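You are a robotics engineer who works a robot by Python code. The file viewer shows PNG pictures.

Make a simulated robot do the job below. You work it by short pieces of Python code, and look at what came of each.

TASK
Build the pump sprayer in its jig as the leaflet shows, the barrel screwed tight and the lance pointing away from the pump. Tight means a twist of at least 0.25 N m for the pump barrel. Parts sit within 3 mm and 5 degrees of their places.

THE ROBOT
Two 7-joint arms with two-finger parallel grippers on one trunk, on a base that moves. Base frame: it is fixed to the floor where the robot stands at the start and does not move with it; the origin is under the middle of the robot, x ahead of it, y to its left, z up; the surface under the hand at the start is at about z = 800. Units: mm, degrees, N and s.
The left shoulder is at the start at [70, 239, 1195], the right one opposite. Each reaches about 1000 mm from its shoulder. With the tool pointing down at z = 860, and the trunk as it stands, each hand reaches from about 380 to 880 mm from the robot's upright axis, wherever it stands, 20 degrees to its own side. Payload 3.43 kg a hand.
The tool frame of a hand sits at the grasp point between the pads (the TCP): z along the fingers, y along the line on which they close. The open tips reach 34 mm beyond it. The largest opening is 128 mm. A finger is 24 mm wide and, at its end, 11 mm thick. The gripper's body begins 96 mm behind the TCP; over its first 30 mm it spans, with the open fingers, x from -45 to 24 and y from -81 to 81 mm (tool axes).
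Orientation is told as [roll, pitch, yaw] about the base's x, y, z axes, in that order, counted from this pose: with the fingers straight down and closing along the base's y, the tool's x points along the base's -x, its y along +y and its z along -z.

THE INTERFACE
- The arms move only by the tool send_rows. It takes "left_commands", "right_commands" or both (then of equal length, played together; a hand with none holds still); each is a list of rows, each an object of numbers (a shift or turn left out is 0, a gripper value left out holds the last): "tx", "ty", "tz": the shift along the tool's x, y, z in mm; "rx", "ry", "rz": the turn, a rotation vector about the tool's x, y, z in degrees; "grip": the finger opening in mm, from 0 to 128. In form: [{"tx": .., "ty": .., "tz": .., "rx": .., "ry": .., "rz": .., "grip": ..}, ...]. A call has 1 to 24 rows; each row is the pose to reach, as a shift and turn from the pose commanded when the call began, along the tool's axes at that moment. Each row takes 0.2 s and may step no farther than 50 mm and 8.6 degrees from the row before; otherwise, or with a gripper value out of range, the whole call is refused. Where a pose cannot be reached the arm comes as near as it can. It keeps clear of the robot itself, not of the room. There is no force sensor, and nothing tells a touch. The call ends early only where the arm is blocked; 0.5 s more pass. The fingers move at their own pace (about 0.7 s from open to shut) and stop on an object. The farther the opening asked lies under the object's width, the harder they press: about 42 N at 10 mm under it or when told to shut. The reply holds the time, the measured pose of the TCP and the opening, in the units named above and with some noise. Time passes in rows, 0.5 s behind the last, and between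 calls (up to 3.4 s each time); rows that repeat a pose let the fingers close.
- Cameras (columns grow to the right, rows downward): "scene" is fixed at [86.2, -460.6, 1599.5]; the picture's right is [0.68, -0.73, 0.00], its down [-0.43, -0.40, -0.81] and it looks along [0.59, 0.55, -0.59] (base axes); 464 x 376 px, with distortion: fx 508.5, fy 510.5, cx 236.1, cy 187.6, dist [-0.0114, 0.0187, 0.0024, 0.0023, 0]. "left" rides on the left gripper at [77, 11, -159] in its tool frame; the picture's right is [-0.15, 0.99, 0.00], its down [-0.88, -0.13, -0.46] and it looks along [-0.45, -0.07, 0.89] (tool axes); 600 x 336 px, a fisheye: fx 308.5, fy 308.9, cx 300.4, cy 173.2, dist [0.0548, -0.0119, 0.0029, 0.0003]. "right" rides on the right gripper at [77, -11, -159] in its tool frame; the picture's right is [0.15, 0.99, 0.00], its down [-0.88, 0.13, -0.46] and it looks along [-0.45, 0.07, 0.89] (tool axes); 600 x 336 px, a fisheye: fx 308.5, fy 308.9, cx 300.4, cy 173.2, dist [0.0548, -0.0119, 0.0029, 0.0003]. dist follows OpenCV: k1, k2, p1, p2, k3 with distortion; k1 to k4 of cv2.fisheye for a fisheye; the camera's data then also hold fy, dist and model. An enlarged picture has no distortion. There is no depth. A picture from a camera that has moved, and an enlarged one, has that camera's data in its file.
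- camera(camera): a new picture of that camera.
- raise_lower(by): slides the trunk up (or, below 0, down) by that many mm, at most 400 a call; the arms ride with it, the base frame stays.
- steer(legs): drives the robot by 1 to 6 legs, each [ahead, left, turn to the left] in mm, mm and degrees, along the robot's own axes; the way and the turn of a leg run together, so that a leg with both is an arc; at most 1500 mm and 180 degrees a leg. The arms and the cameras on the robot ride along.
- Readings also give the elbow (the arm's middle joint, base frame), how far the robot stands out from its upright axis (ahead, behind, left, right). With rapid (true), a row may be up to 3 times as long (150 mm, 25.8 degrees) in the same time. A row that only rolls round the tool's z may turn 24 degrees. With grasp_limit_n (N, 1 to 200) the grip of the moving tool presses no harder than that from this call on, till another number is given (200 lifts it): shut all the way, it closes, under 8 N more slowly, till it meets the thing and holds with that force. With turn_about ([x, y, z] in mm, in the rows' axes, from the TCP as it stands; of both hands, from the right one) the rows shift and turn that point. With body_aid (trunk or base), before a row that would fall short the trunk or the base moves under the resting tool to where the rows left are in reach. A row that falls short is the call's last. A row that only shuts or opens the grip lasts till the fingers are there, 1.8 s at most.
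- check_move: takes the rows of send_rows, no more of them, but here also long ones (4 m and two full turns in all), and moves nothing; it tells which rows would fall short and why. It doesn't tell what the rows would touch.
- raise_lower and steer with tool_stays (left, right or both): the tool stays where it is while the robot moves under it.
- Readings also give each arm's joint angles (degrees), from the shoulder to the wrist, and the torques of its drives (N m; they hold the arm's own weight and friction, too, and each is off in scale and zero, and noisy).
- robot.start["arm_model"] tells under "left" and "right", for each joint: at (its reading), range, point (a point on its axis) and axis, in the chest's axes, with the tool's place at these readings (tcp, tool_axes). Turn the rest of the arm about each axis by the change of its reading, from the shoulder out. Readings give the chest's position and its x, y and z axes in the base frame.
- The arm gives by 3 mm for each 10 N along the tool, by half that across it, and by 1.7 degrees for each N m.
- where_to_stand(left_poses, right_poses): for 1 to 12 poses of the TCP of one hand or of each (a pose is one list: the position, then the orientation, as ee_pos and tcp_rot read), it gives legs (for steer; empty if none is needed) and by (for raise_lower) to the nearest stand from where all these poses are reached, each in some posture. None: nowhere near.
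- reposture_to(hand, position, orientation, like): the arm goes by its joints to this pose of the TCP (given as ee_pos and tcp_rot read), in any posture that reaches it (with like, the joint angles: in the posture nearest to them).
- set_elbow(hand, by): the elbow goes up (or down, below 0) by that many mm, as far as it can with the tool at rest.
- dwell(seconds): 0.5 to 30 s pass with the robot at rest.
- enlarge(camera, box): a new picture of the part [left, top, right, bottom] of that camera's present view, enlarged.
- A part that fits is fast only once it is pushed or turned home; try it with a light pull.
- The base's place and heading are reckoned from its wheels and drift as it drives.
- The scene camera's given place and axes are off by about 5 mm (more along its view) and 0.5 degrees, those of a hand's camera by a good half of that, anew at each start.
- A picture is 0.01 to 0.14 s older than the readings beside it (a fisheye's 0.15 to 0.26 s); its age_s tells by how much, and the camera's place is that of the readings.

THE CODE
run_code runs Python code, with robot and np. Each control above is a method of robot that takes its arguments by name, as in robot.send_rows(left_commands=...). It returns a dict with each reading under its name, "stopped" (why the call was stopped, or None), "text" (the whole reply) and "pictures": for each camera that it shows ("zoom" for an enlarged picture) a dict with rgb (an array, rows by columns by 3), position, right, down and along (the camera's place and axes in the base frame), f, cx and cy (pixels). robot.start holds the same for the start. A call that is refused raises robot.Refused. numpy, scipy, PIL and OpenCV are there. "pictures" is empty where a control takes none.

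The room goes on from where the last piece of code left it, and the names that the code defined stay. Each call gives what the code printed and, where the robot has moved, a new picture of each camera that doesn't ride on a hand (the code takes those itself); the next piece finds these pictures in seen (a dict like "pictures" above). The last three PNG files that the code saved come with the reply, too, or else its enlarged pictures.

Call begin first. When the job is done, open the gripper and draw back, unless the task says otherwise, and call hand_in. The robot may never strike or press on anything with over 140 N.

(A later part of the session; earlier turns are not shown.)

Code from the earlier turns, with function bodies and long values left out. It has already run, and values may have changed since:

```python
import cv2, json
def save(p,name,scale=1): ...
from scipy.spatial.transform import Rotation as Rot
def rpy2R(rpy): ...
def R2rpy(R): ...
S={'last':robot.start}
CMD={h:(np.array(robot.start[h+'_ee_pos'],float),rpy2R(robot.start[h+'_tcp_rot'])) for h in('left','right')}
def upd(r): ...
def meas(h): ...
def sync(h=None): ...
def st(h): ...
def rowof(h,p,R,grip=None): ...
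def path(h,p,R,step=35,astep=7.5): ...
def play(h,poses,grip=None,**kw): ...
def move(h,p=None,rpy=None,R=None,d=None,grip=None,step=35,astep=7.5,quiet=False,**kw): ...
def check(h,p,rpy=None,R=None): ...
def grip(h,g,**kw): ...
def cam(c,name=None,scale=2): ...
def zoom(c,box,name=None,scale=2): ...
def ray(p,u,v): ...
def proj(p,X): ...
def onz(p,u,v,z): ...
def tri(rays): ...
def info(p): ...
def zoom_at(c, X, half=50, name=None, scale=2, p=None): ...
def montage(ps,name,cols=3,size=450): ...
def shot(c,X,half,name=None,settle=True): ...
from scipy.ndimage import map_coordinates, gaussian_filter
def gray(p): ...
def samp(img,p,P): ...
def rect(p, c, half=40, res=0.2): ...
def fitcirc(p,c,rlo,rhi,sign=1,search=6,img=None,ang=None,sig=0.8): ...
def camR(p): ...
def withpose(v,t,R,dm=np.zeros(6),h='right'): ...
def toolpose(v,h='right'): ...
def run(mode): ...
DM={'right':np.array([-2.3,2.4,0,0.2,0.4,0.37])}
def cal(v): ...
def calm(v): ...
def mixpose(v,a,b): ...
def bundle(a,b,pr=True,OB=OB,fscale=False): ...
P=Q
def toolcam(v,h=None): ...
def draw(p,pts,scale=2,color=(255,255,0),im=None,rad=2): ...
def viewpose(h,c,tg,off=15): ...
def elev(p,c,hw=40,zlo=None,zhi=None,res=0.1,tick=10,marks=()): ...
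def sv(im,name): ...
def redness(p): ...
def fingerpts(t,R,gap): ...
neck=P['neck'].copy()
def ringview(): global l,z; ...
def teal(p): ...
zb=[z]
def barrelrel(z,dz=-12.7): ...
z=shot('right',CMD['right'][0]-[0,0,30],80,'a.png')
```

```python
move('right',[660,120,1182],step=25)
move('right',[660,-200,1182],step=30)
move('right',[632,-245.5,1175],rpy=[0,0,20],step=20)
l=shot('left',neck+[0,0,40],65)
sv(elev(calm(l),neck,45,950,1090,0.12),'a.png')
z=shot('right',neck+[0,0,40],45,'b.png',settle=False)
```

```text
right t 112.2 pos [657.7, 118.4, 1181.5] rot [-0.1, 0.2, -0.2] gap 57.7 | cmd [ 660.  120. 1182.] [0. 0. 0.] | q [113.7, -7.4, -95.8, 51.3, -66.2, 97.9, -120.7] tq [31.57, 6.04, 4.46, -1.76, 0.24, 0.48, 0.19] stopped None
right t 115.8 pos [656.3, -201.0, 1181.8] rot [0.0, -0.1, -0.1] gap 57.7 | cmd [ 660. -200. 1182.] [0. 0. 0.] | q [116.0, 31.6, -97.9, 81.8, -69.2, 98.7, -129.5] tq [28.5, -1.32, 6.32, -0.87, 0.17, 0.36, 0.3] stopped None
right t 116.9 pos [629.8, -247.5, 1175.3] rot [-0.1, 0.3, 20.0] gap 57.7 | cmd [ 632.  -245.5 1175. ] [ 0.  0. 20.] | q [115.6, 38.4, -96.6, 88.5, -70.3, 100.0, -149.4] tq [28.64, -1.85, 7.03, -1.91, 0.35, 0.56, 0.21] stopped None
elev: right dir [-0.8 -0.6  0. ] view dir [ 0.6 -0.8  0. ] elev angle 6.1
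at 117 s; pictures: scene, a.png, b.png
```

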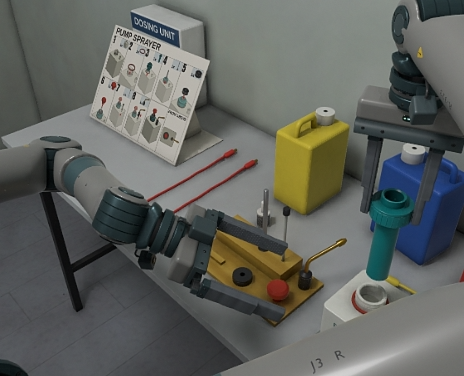

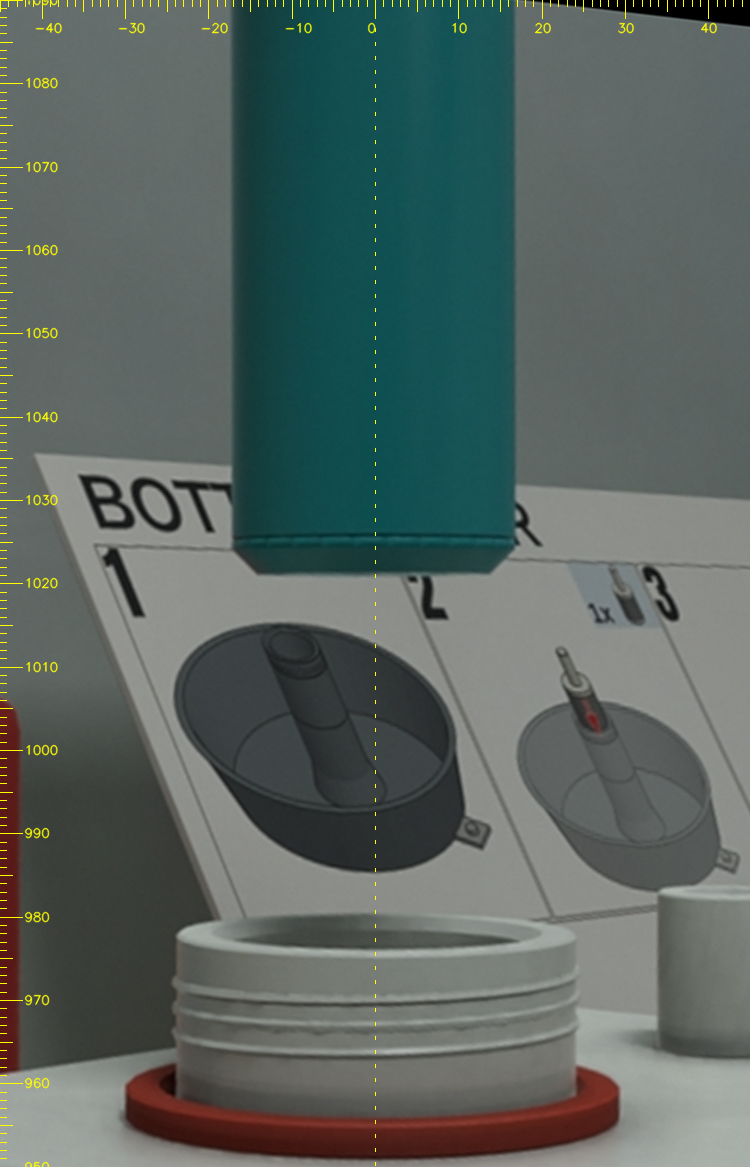

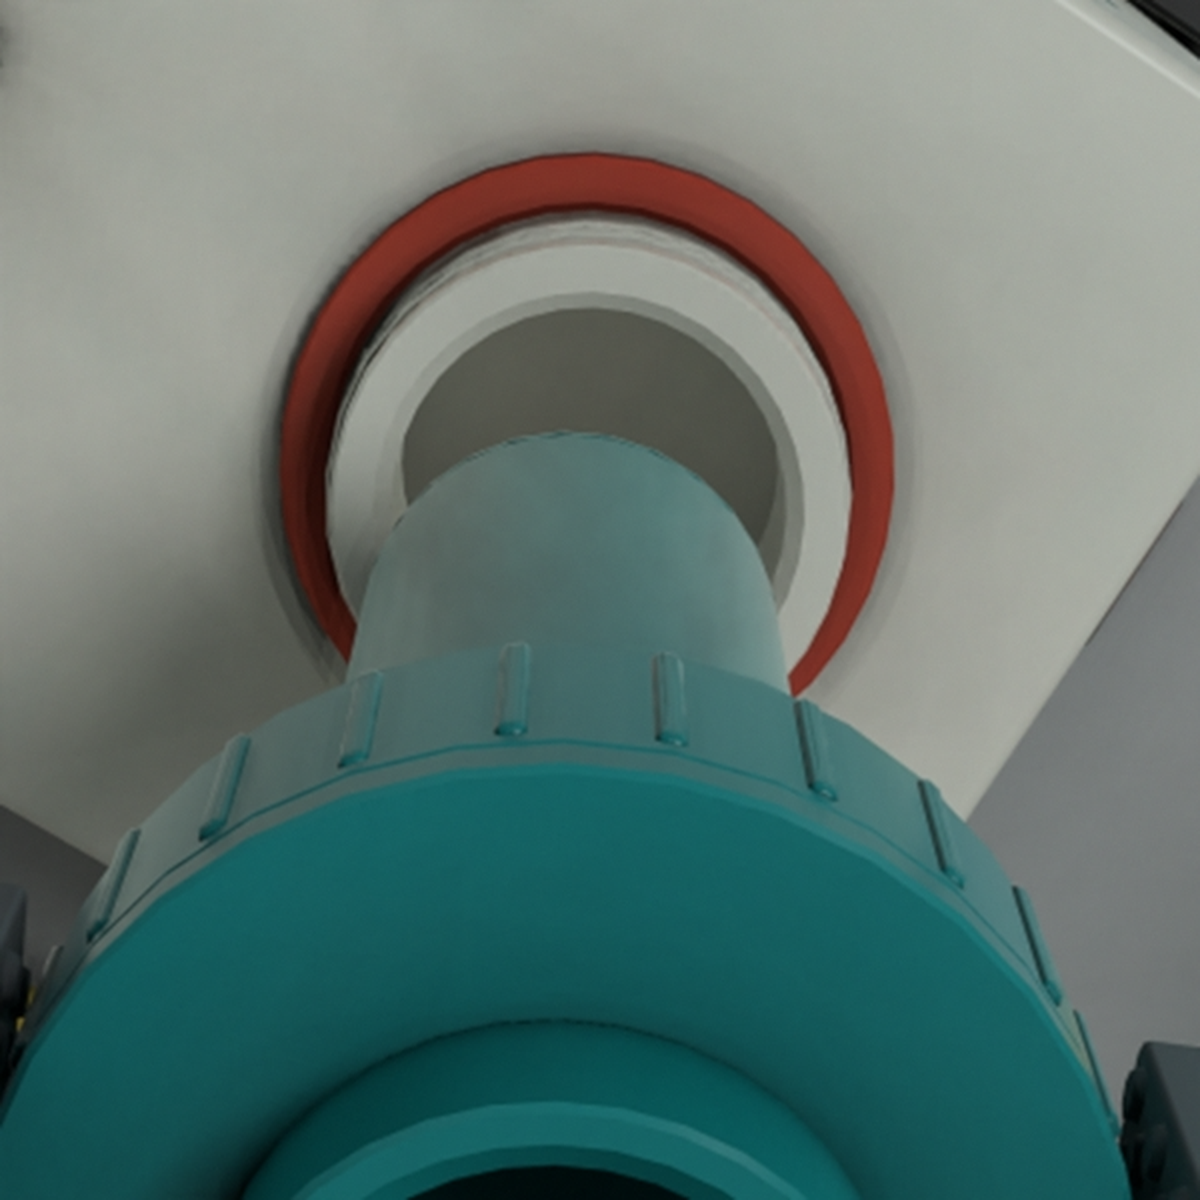

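```python
move('right',d=[0,0,-40],step=10)
l=shot('left',neck+[0,0,10],40)
sv(elev(calm(l),neck,40,950,1020,0.08),'a.png')
z=shot('right',neck+[0,0,10],35,'b.png',settle=False); q=calm(z); t,R=toolpose(z)
az=20
zb_=t[2]-154.3+3.2-1.0
print(fitcirc(q,[t[0],t[1],zb_],16,17.5,-1,img=teal(z),ang=az+180+np.arange(-75,76,3),search=3), t)
print(fitcirc(q,neck,17.6,18.6,1,ang=az+180+np.arange(-70,71,3),search=3))
print(fitcirc(q,neck+[0,0,-18.5],28.8,29.8,-1,img=redness(z),ang=az+180+np.arange(-100,101,3),search=3))
```

```text
right t 118.8 pos [630.7, -246.3, 1135.4] rot [0.0, -0.2, 19.9] gap 57.7 | cmd [ 632.  -245.5 1135. ] [ 0.  0. 20.] | q [112.4, 40.1, -97.0, 92.2, -72.9, 96.6, -147.9] tq [27.29, -1.78, 5.95, -0.62, 0.14, 0.11, 0.3] stopped None
elev: right dir [-0.8 -0.6  0. ] view dir [ 0.6 -0.8  0. ] elev angle 6.1
(array([ 631.96326183, -247.17272931,  982.10036308]), np.float64(16.847547965252236), 0.025131561437309102) [ 630.30076305 -248.39631366 1134.20036308]
(array([ 630.84564363, -246.97103422,  975.81865435]), np.float64(19.65316566207759), 0.02075441409428791)
(array([ 631.25462602, -246.98409564,  957.31865435]), np.float64(29.307442230816157), 0.030107443656490318)
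at 119 s; pictures: scene, a.png, b.png
```

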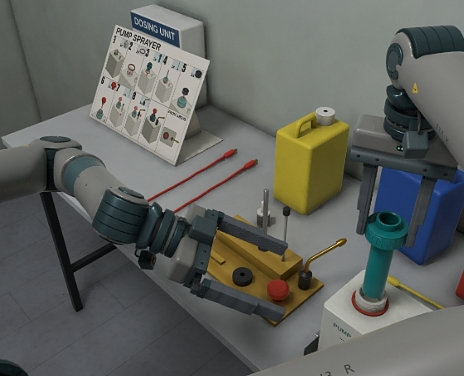

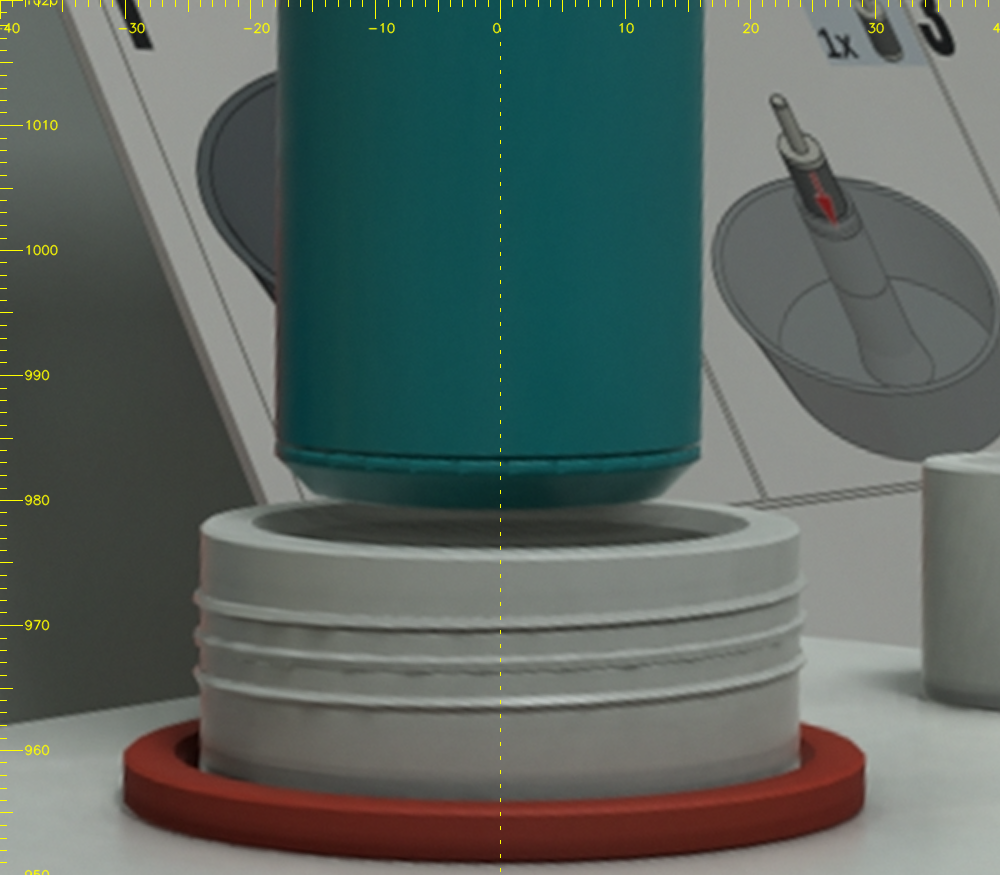

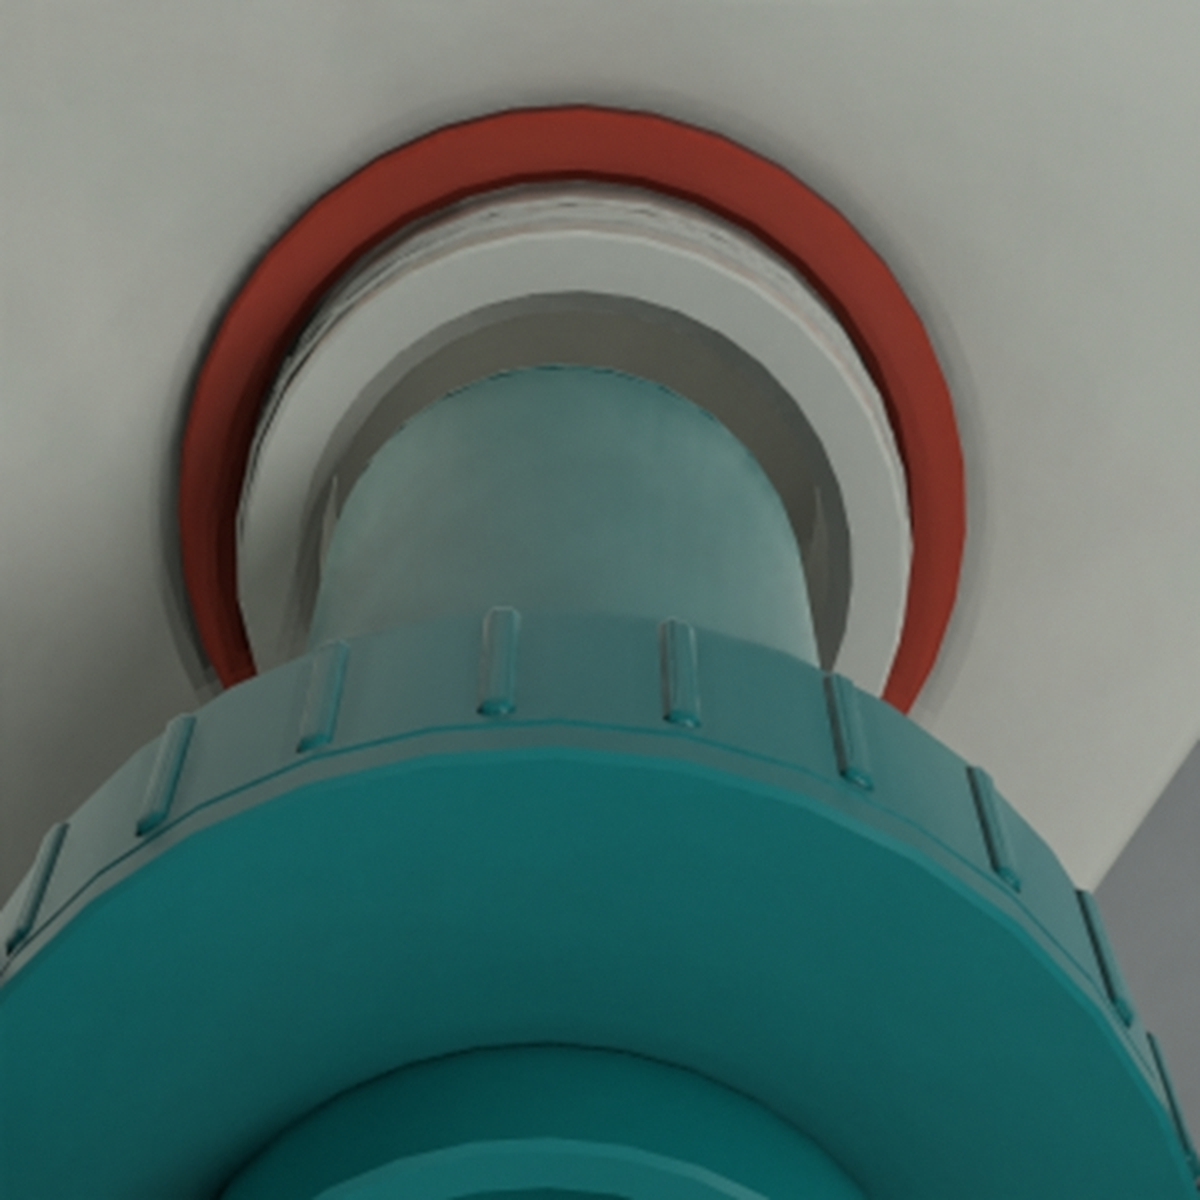

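```python
move('right',d=[-1.2,0.15,0],quiet=True)
move('right',d=[0,0,-15],step=3)
l=shot('left',neck+[0,0,10],40); im1=elev(calm(l),neck,40,950,1000,0.08)
move('right',d=[0,0,-45],step=6)
l=shot('left',neck+[0,0,10],40); im2=elev(calm(l),neck,40,950,1000,0.08)
sv(np.vstack([im1,im2]),'a.png')
z=shot('right',neck+[0,0,30],50,'b.png',settle=False); barrelrel(shot('right',CMD['right'][0]-[0,0,10],80,settle=False))
```

```text
right t 121.4 pos [628.0, -248.0, 1120.0] rot [0.0, -0.2, 19.9] gap 57.7 | cmd [ 630.8 -245.4 1120. ] [ 0.  0. 20.] | q [111.2, 40.5, -97.1, 93.4, -73.9, 95.4, -147.4] tq [26.4, -1.45, 6.9, -0.14, 0.21, 0.34, 0.15] stopped None
elev: right dir [-0.8 -0.6  0. ] view dir [ 0.6 -0.8  0. ] elev angle 6.1
right t 124.0 pos [630.3, -247.8, 1075.2] rot [0.0, -0.2, 19.9] gap 57.7 | cmd [ 630.8 -245.4 1075. ] [ 0.  0. 20.] | q [108.3, 41.3, -99.1, 95.6, -76.4, 91.4, -146.6] tq [27.18, -1.24, 7.13, 0.0, 0.18, 0.24, 0.29] stopped None
elev: right dir [-0.8 -0.6  0. ] view dir [ 0.6 -0.8  0. ] elev angle 6.1
tool [ 630.4 -248.9 1075.3] collar [  0.67   0.67 -12.7 ] 28.22 bore [-0.22  0.41 -2.7 ] 13.64 bore(tool) [0.08 0.46 2.7 ] [ 0.21 -0.16 20.09]
at 124 s; pictures: scene, a.png, b.png
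```

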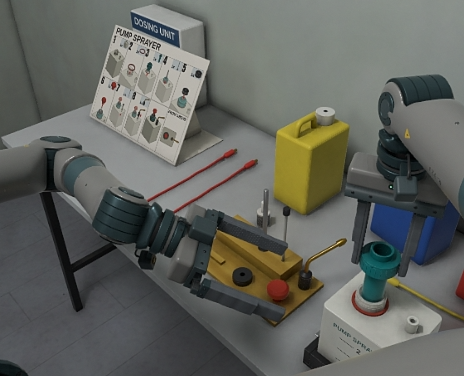

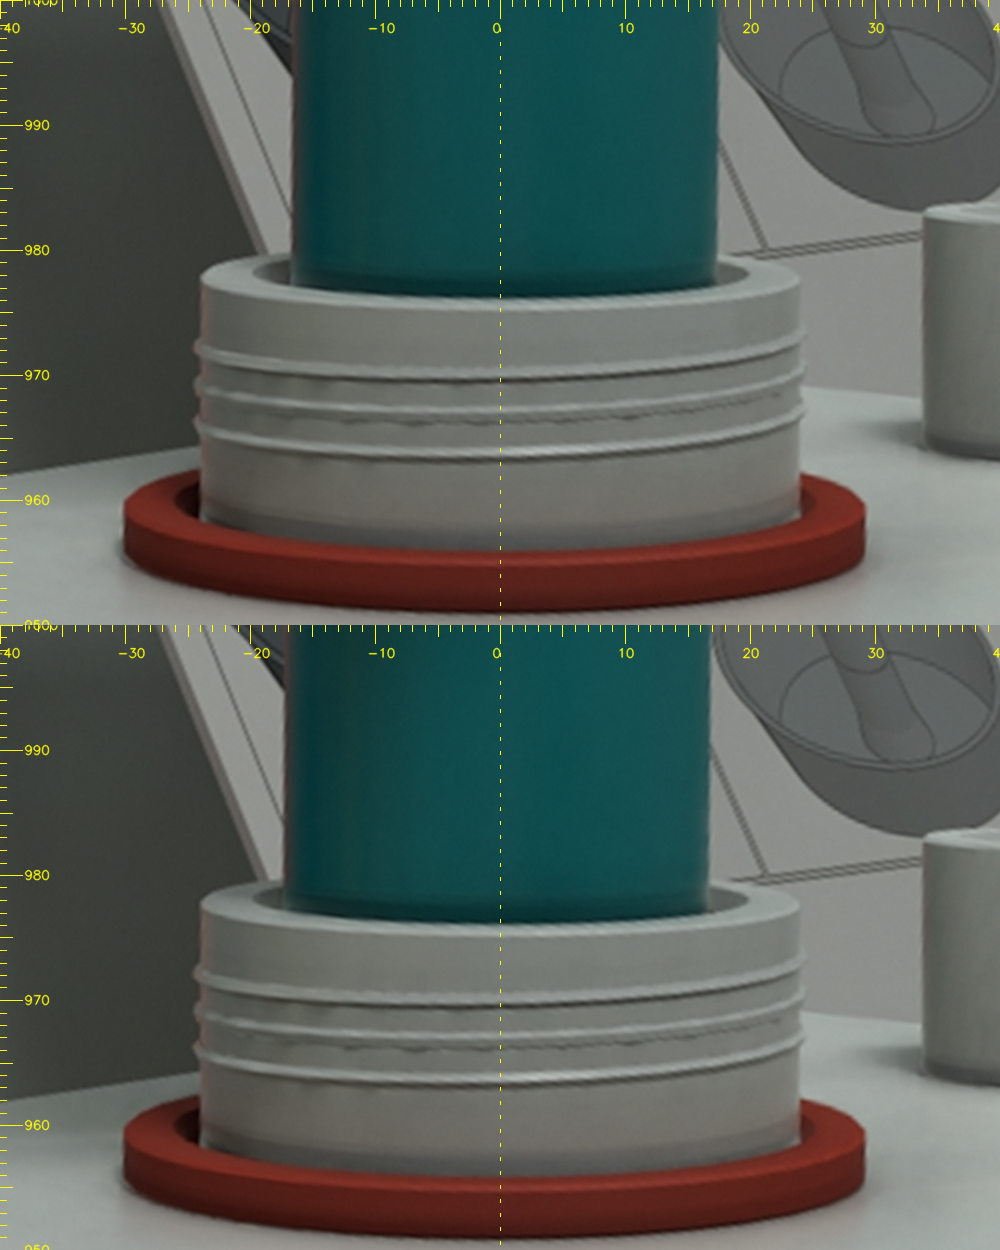

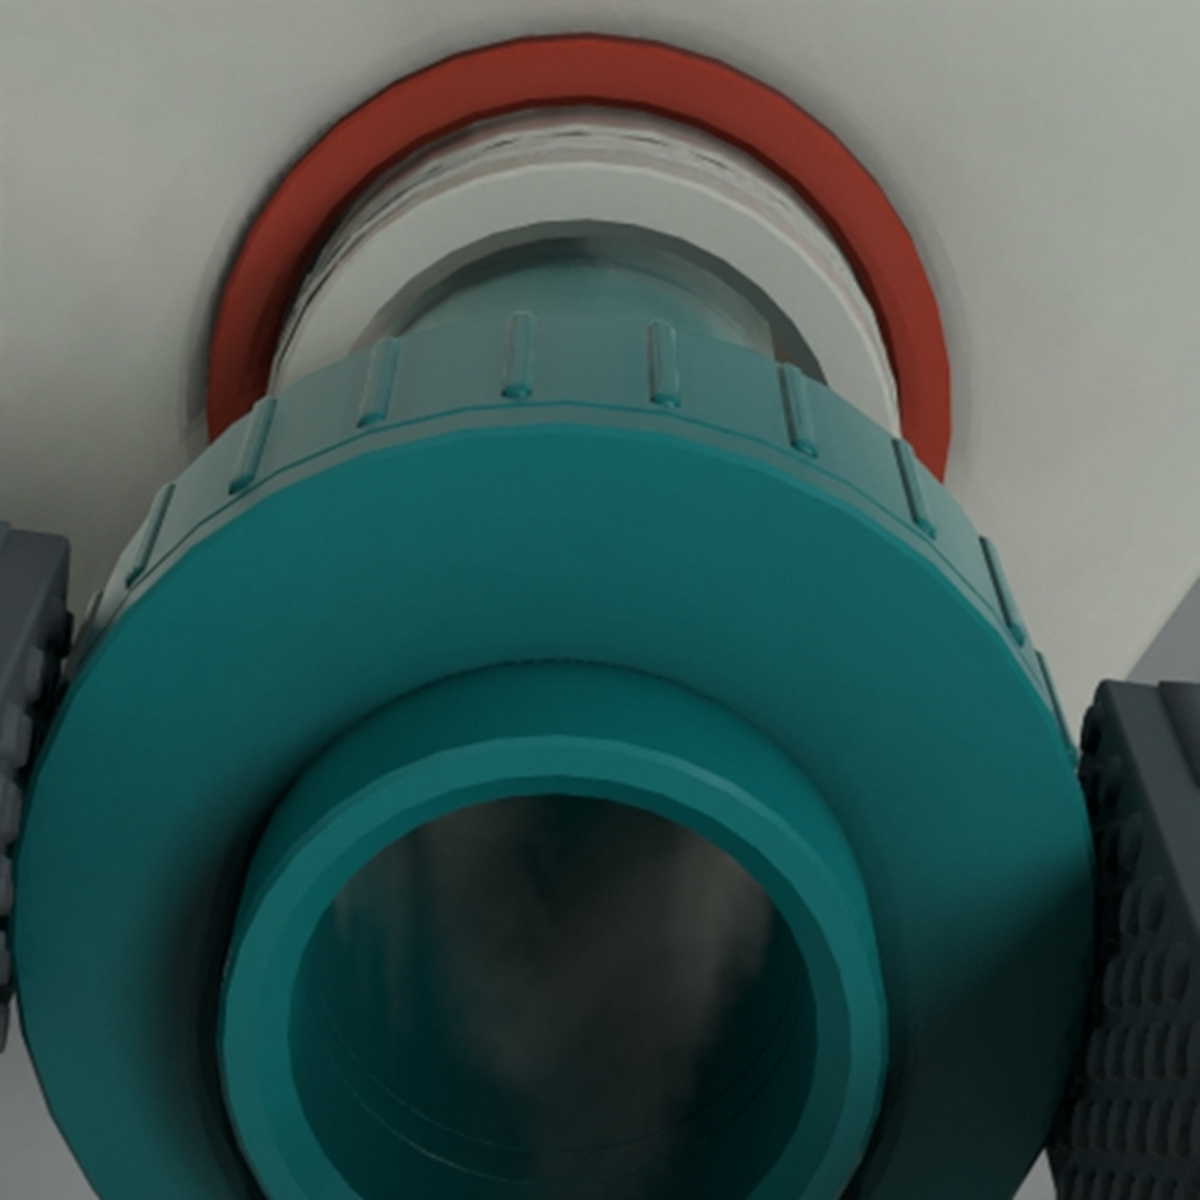

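```python
move('right',d=[0,0,-58],step=6)
def side(c=None,zlo=950,zhi=1020,hw=48,half=45,res=0.08,settle=True):
    global l
    c=neck if c is None else c
    l=shot('left',[c[0],c[1],(zlo+zhi)/2],half,settle=settle); return elev(calm(l),c,hw,zlo,zhi,res)
sv(side(),'a.png')
z=shot('right',CMD['right'][0]-[0,0,25],75,'b.png',settle=False); barrelrel(z)
```

```text
right t 126.8 pos [628.7, -246.9, 1018.1] rot [0.0, -0.2, 19.9] gap 57.7 | cmd [ 630.8 -245.4 1017. ] [ 0.  0. 20.] | q [103.4, 42.1, -100.2, 97.8, -80.6, 87.2, -145.3] tq [27.19, -1.41, 6.99, -0.02, 0.14, 0.35, 0.26] stopped None
elev: right dir [-0.8 -0.6  0. ] view dir [ 0.6 -0.8  0. ] elev angle 6.1
tool [ 629.5 -248.1 1018.7] collar [  0.69   0.63 -12.7 ] 28.33 bore [-0.21  0.35 -2.7 ] 13.69 bore(tool) [0.09 0.4  2.7 ] [ 0.05 -0.28 19.99]
at 127 s; pictures: scene, a.png, b.png
```

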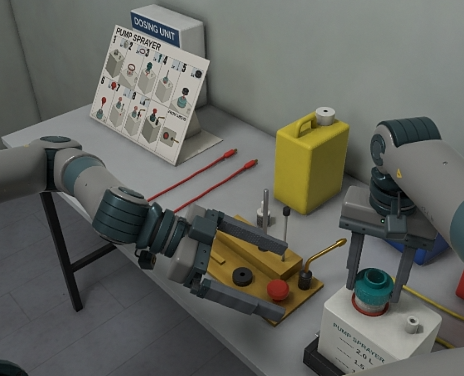

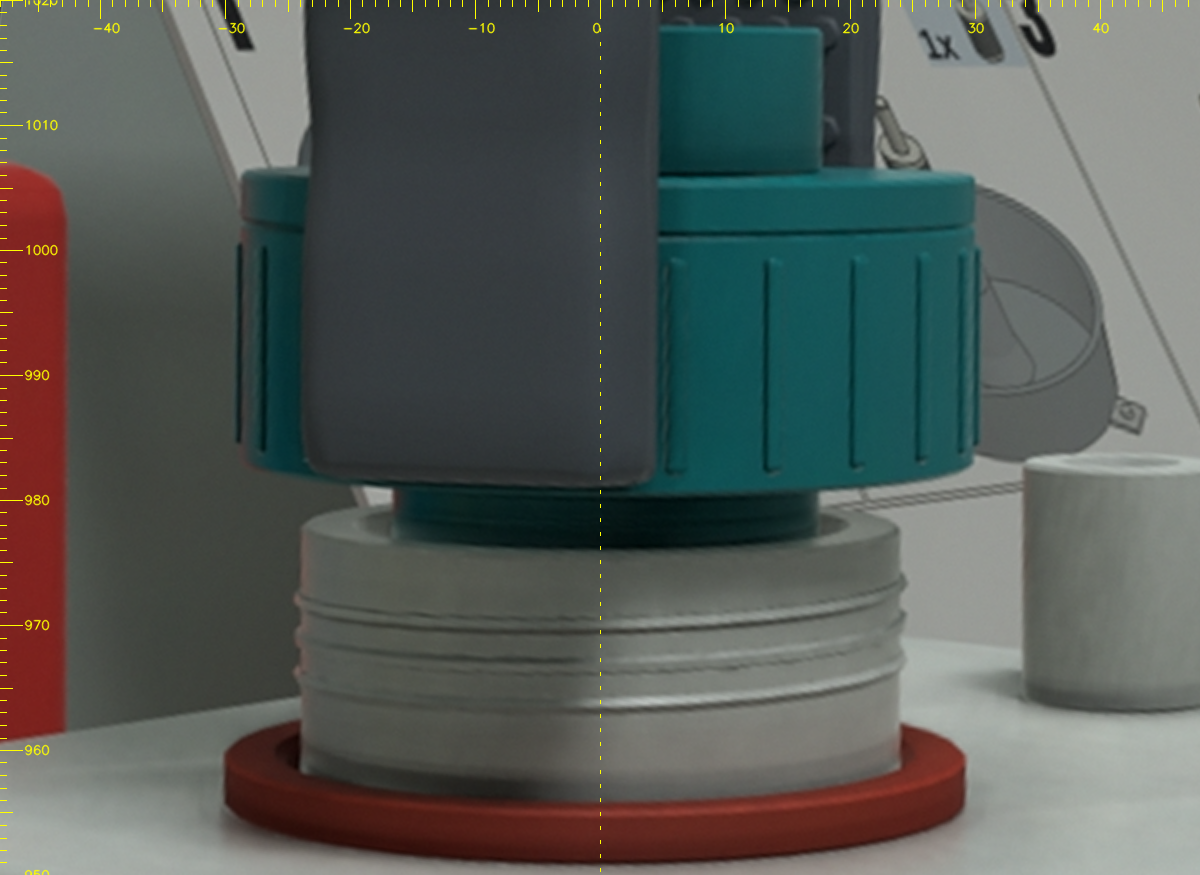

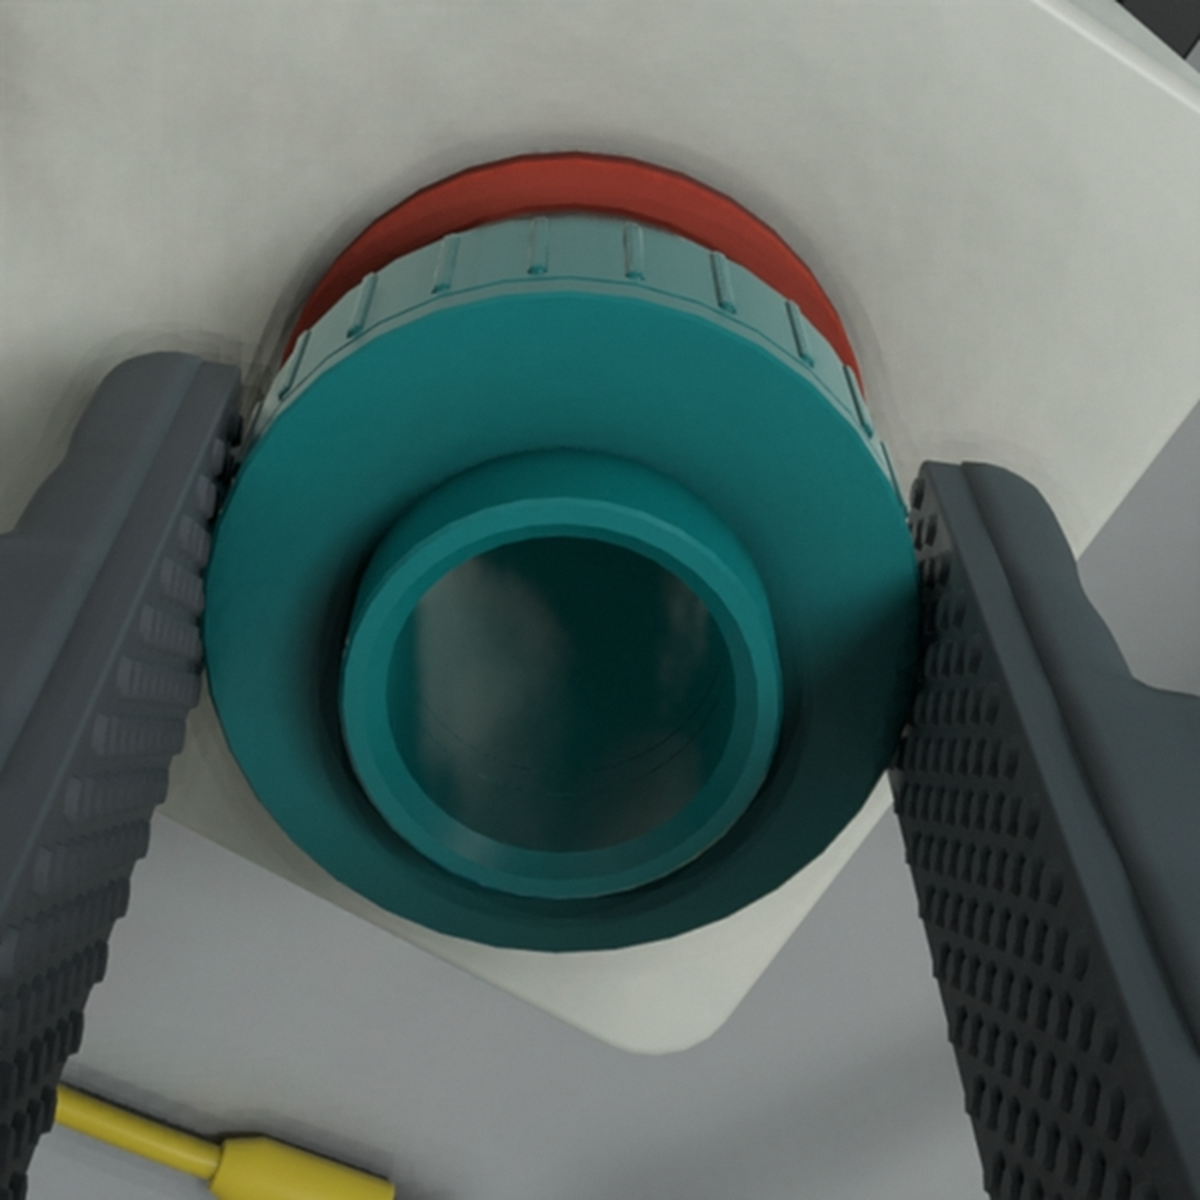

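```python
def elevraw(p,c,hw,zlo,zhi,res=0.1):
    c=np.array(c,float); d=c-p['position']; d[2]=0; d/=np.linalg.norm(d); rt=np.array([d[1],-d[0],0])
    us=np.arange(-hw,hw,res); zs=np.arange(zhi,zlo,-res)
    Pp=np.array([c[0],c[1],0])+us[None,:,None]*rt+zs[:,None,None]*np.array([0,0,1.])
    uv=proj(p,Pp.reshape(-1,3)).reshape(len(zs),len(us),2).astype(np.float32)
    return cv2.remap(np.asarray(p['rgb']).astype(np.uint8),uv[...,0],uv[...,1],cv2.INTER_CUBIC).astype(float),us,zs
L0=(toolpose(l,'left'))
def fixl(v): return withpose(v,*L0,DM['left'],'left')   # left hand stands still: one fixed pose for all its pictures
def barrelh(v):
    im,us,zs=elevraw(fixl(v),neck,36,950,1025)
    m=gaussian_filter((im[...,1]+im[...,2])/2-im[...,0],1.5)>25
    cols=[i for i,u in enumerate(us) if abs(u)<15 and m[:,i].sum()>100]
    top=np.percentile([zs[m[:,i].argmax()] for i in cols],70) if cols else np.nan
    row=m[np.abs(zs-(top-14))<1].mean(0)>0.5
    ed=(us[row.argmax()],us[len(us)-1-row[::-1].argmax()])
    return round(top,2),np.round(ed,1)
print(barrelh(l))
move('right',d=[0.4,0.3,0],quiet=True)
for i in range(4):
    move('right',d=[0,0,-3],step=1)
    l=shot('left',[neck[0],neck[1],985],45); h=barrelh(l); print('cmd',CMD['right'][0][2],h,'top-cmd',round(h[0]-CMD['right'][0][2],2))
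    if h[0]-CMD['right'][0][2]>2.2: break
sv(elev(fixl(l),neck,48,950,1020,0.08),'a.png')
```

```text
(np.float64(1018.1), array([-27.3,  29.9]))
right t 129.0 pos [628.5, -248.4, 1014.5] rot [0.0, -0.2, 19.9] gap 57.7 | cmd [ 631.2 -245.  1014. ] [ 0.  0. 20.] | q [104.0, 42.0, -101.6, 97.8, -80.3, 86.2, -145.6] tq [28.36, -0.19, 6.45, -0.52, 0.3, 0.51, 0.22] stopped None
cmd 1014.0 (np.float64(1014.3), array([-27.4,  29.6])) top-cmd 0.3
right t 130.4 pos [629.4, -247.5, 1011.6] rot [0.0, -0.2, 19.9] gap 57.7 | cmd [ 631.2 -245.  1011. ] [ 0.  0. 20.] | q [103.7, 41.9, -101.7, 97.8, -80.5, 86.0, -145.5] tq [27.65, -1.41, 6.9, 0.4, 0.15, 0.3, 0.16] stopped None
cmd 1011.0 (np.float64(1011.0), array([-28.,  29.])) top-cmd 0.0
right t 131.8 pos [627.9, -247.1, 1009.9] rot [0.0, -0.2, 19.9] gap 57.7 | cmd [ 631.2 -245.  1008. ] [ 0.  0. 20.] | q [103.5, 41.9, -101.7, 98.1, -80.8, 85.7, -145.2] tq [27.79, -0.51, 6.49, 0.13, 0.09, 0.2, 0.39] stopped None
cmd 1008.0 (np.float64(1008.3), array([-27.7,  29.5])) top-cmd 0.3
right t 133.3 pos [630.1, -246.8, 1006.6] rot [0.0, -0.2, 19.9] gap 57.7 | cmd [ 631.2 -245.  1005. ] [ 0.  0. 20.] | q [103.2, 41.9, -101.8, 98.0, -80.9, 85.6, -145.3] tq [27.46, -0.66, 6.4, 0.1, 0.17, 0.29, 0.19] stopped None
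cmd 1005.0 (np.float64(1006.2), array([-28.3,  28.9])) top-cmd 1.2
elev: right dir [-0.8 -0.6  0. ] view dir [ 0.6 -0.8  0. ] elev angle 6.1
at 134 s; pictures: scene, a.png
```

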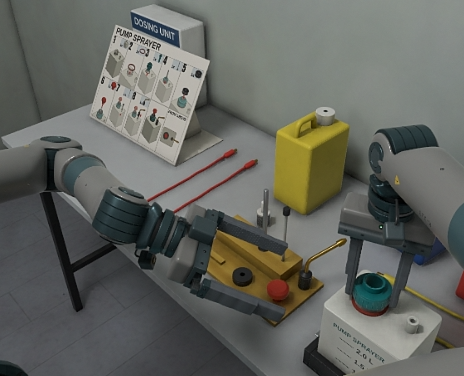

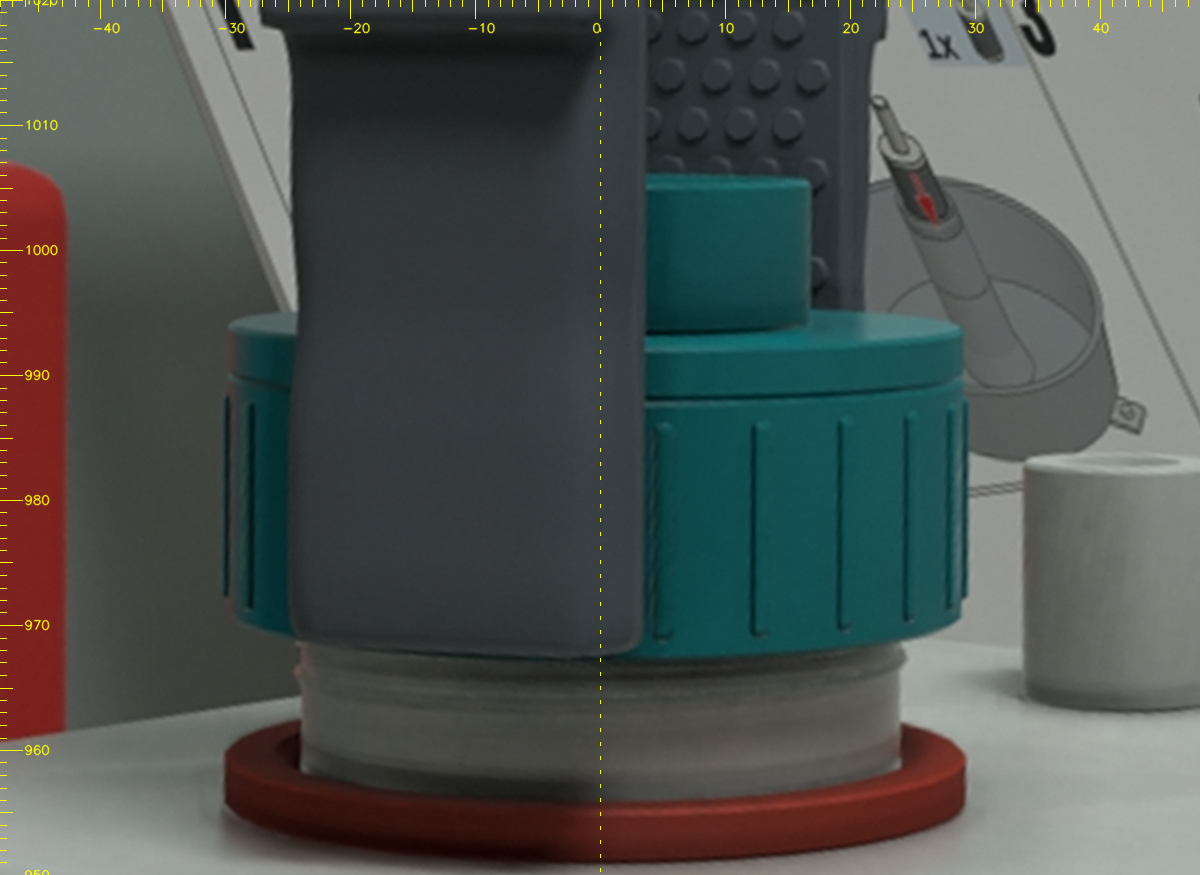

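```python
for i in range(5):
    move('right',d=[0,0,-2],step=1)
    l=shot('left',[neck[0],neck[1],985],45); h=barrelh(l); print('cmd',CMD['right'][0][2],h,'top-cmd',round(h[0]-CMD['right'][0][2],2))
    if h[0]-CMD['right'][0][2]>2.6: break
sv(elev(fixl(l),neck,48,950,1020,0.08),'a.png')
```

```text
right t 134.3 pos [629.5, -244.5, 1004.4] rot [0.0, -0.2, 19.9] gap 57.7 | cmd [ 631.2 -245.  1003. ] [ 0.  0. 20.] | q [103.1, 41.9, -101.8, 97.9, -81.0, 85.5, -145.3] tq [27.36, -1.13, 6.68, -0.26, 0.04, 0.33, 0.14] stopped None
cmd 1003.0 (np.float64(1004.3), array([-28.5,  28.8])) top-cmd 1.3
right t 135.6 pos [629.6, -246.3, 1003.8] rot [0.0, -0.1, 19.9] gap 57.7 | cmd [ 631.2 -245.  1001. ] [ 0.  0. 20.] | q [103.0, 41.8, -101.8, 97.8, -81.0, 85.5, -145.4] tq [24.49, -0.74, 6.02, 0.27, 0.26, 0.12, 0.32] stopped None
cmd 1001.0 (np.float64(1004.2), array([-28.7,  28.6])) top-cmd 3.2
elev: right dir [-0.8 -0.6  0. ] view dir [ 0.6 -0.8  0. ] elev angle 6.1
at 136 s; pictures: scene, a.png
```

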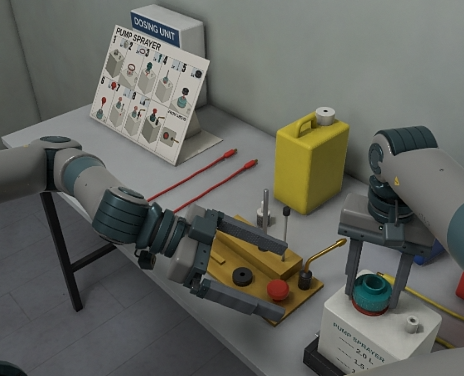

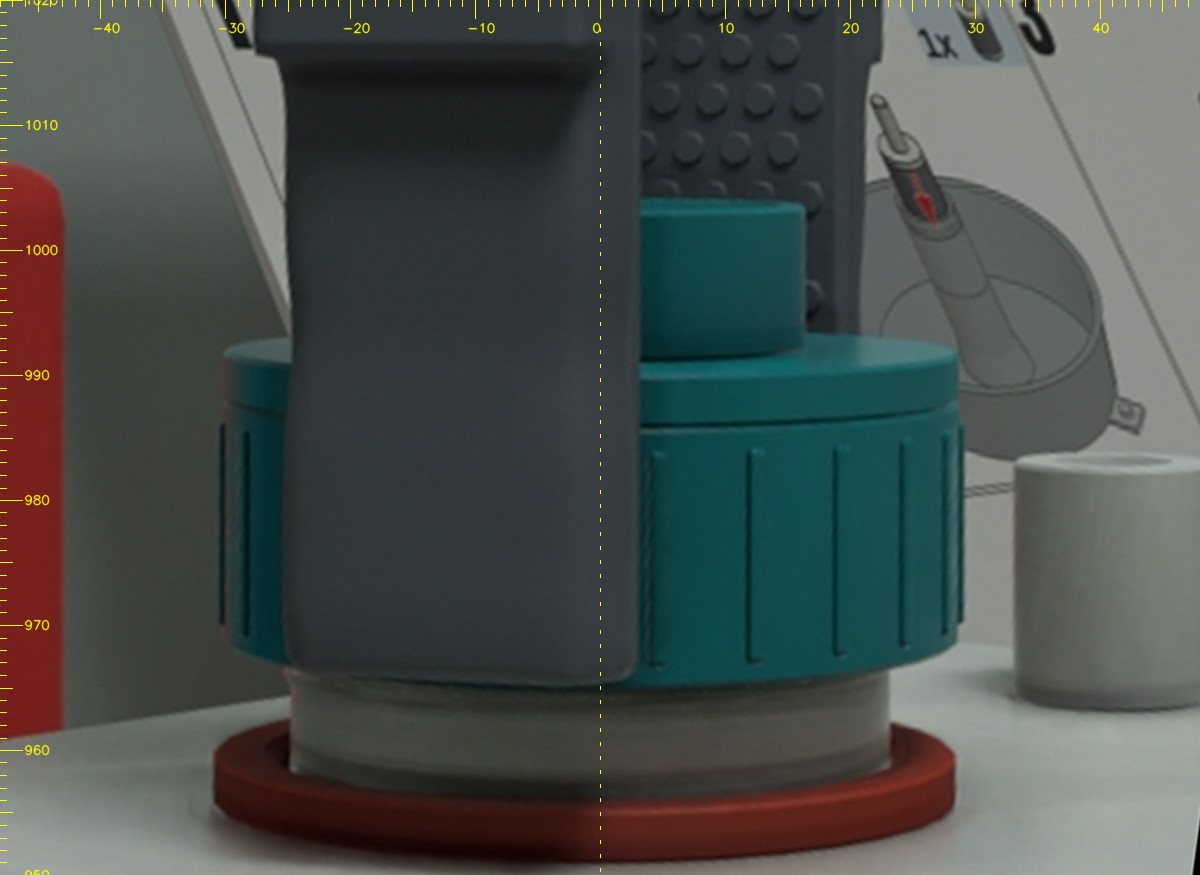

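```python
axT=np.array([-0.3,0.35,0])
def yaw_of(h='right'): return YAW[0]
YAW=[20.]
def turn(dyaw,dz=0,astep=8,h='right',ax=None,**kw):
    ax=axT if ax is None else ax
    p0,Ra=CMD[h]; c=p0+Ra@ax; n=int(np.ceil(abs(dyaw)/astep)); ps=[]
    for i in range(1,n+1):
        R=Rot.from_euler('z',dyaw*i/n,degrees=True).as_matrix()@Ra
        ps.append((c-R@ax+[0,0,dz*i/n],R))
    r=None
    for i in range(0,n,20):
        r=play(h,ps[i:i+20],**kw)
        if S['stop']: break
    YAW[0]+=dyaw; st(h); return r
def hcheck():
    global l
    l=shot('left',[neck[0],neck[1],985],45); h=barrelh(l); print('   yaw',YAW[0],'cmd z',round(CMD['right'][0][2],2),h,'top-cmd',round(h[0]-CMD['right'][0][2],2)); return h[0]
turn(-45,-0.3); hcheck()
turn(-45,-0.3); hcheck()
sv(elev(fixl(l),neck,48,950,1020,0.08),'a.png')
```

```text
right t 137.9 pos [628.6, -246.1, 1003.6] rot [0.0, -0.1, -24.9] gap 57.7 | cmd [ 630.9 -244.8 1000.7] [  0.   0. -25.] | q [104.3, 41.7, -103.9, 98.0, -80.3, 84.2, -100.6] tq [24.45, 0.04, 5.43, 0.59, 0.39, 0.79, 0.29] stopped None
   yaw -25.0 cmd z 1000.7 (np.float64(1003.6), array([-20.5,  29.8])) top-cmd 2.9
right t 140.2 pos [628.6, -245.8, 1003.3] rot [0.3, -0.1, -69.9] gap 57.7 | cmd [ 630.9 -244.5 1000.4] [  0.   0. -70.] | q [105.8, 41.3, -106.1, 98.1, -79.4, 82.8, -55.6] tq [24.42, -1.06, 5.7, 1.25, 0.54, 0.32, 0.3] stopped None
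   yaw -70.0 cmd z 1000.4 (np.float64(1003.4), array([-28. ,  25.2])) top-cmd 3.0
elev: right dir [-0.8 -0.6  0. ] view dir [ 0.6 -0.8  0. ] elev angle 6.1
at 141 s; pictures: scene, a.png
```

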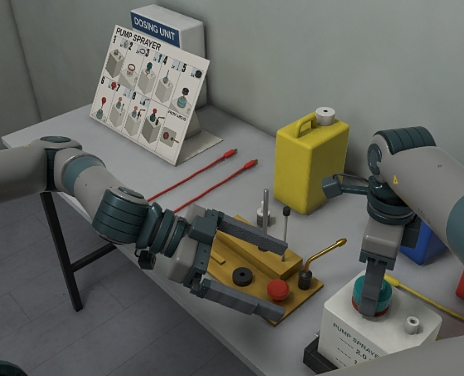

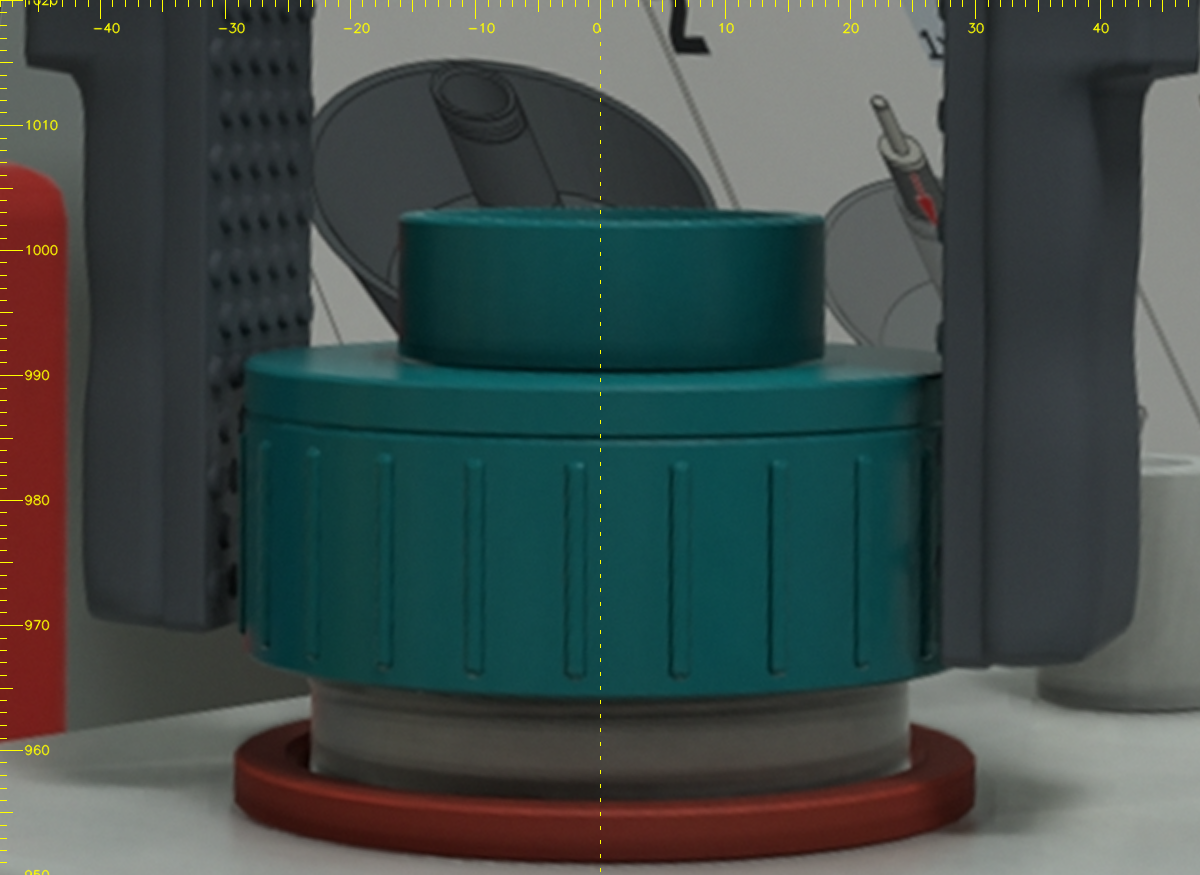

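```python
for a in (-70,-90,-50):
    r=turn(a,a/360*3.2); hcheck()
    if S['stop']: break
print([x for x in r['text'].split('\n') if 'allow' in x])
sv(elev(fixl(l),neck,48,950,1020,0.08),'a.png')
```

```text
right t 143.1 pos [629.7, -245.9, 1002.3] rot [0.0, -0.1, -139.8] gap 57.7 | cmd [ 631.4 -244.2  999.8] [   0.    0. -140.] | q [108.3, 40.4, -110.4, 97.6, -77.5, 80.1, 13.5] tq [23.7, -1.51, 4.82, 0.5, 0.32, 0.15, 0.35] stopped None
   yaw -140.0 cmd z 999.78 (np.float64(1001.97), array([-27.2,  29.9])) top-cmd 2.19
right t 146.6 pos [629.8, -246.7, 1001.9] rot [0.1, -0.1, 130.2] gap 57.7 | cmd [ 631.8 -244.6  999. ] [  0.   0. 130.] | q [112.7, 38.8, -117.8, 97.5, -73.9, 75.3, 102.1] tq [25.22, -3.18, 5.59, 0.78, 0.6, -0.49, 0.28] stopped None
   yaw -230.0 cmd z 998.98 (np.float64(1002.1), array([-27.6,  28.8])) top-cmd 3.12
right t 149.1 pos [630.0, -247.3, 1001.7] rot [0.2, -0.1, 80.5] gap 57.7 | cmd [ 631.7 -245.   998.5] [ 0.  0. 80.] | q [115.4, 37.7, -122.3, 97.6, -71.6, 72.2, 150.8] tq [25.67, -2.16, 5.23, -1.14, -0.03, -0.12, 0.29] stopped None
   yaw -280.0 cmd z 998.53 (np.float64(1001.4), array([-28.3,  13.1])) top-cmd 2.87
["right joints allow a turn about the tool's z of: [30.0, -320.0]"]
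elev: right dir [-0.8 -0.6  0. ] view dir [ 0.6 -0.8  0. ] elev angle 6.1
at 150 s; pictures: scene, a.png
```

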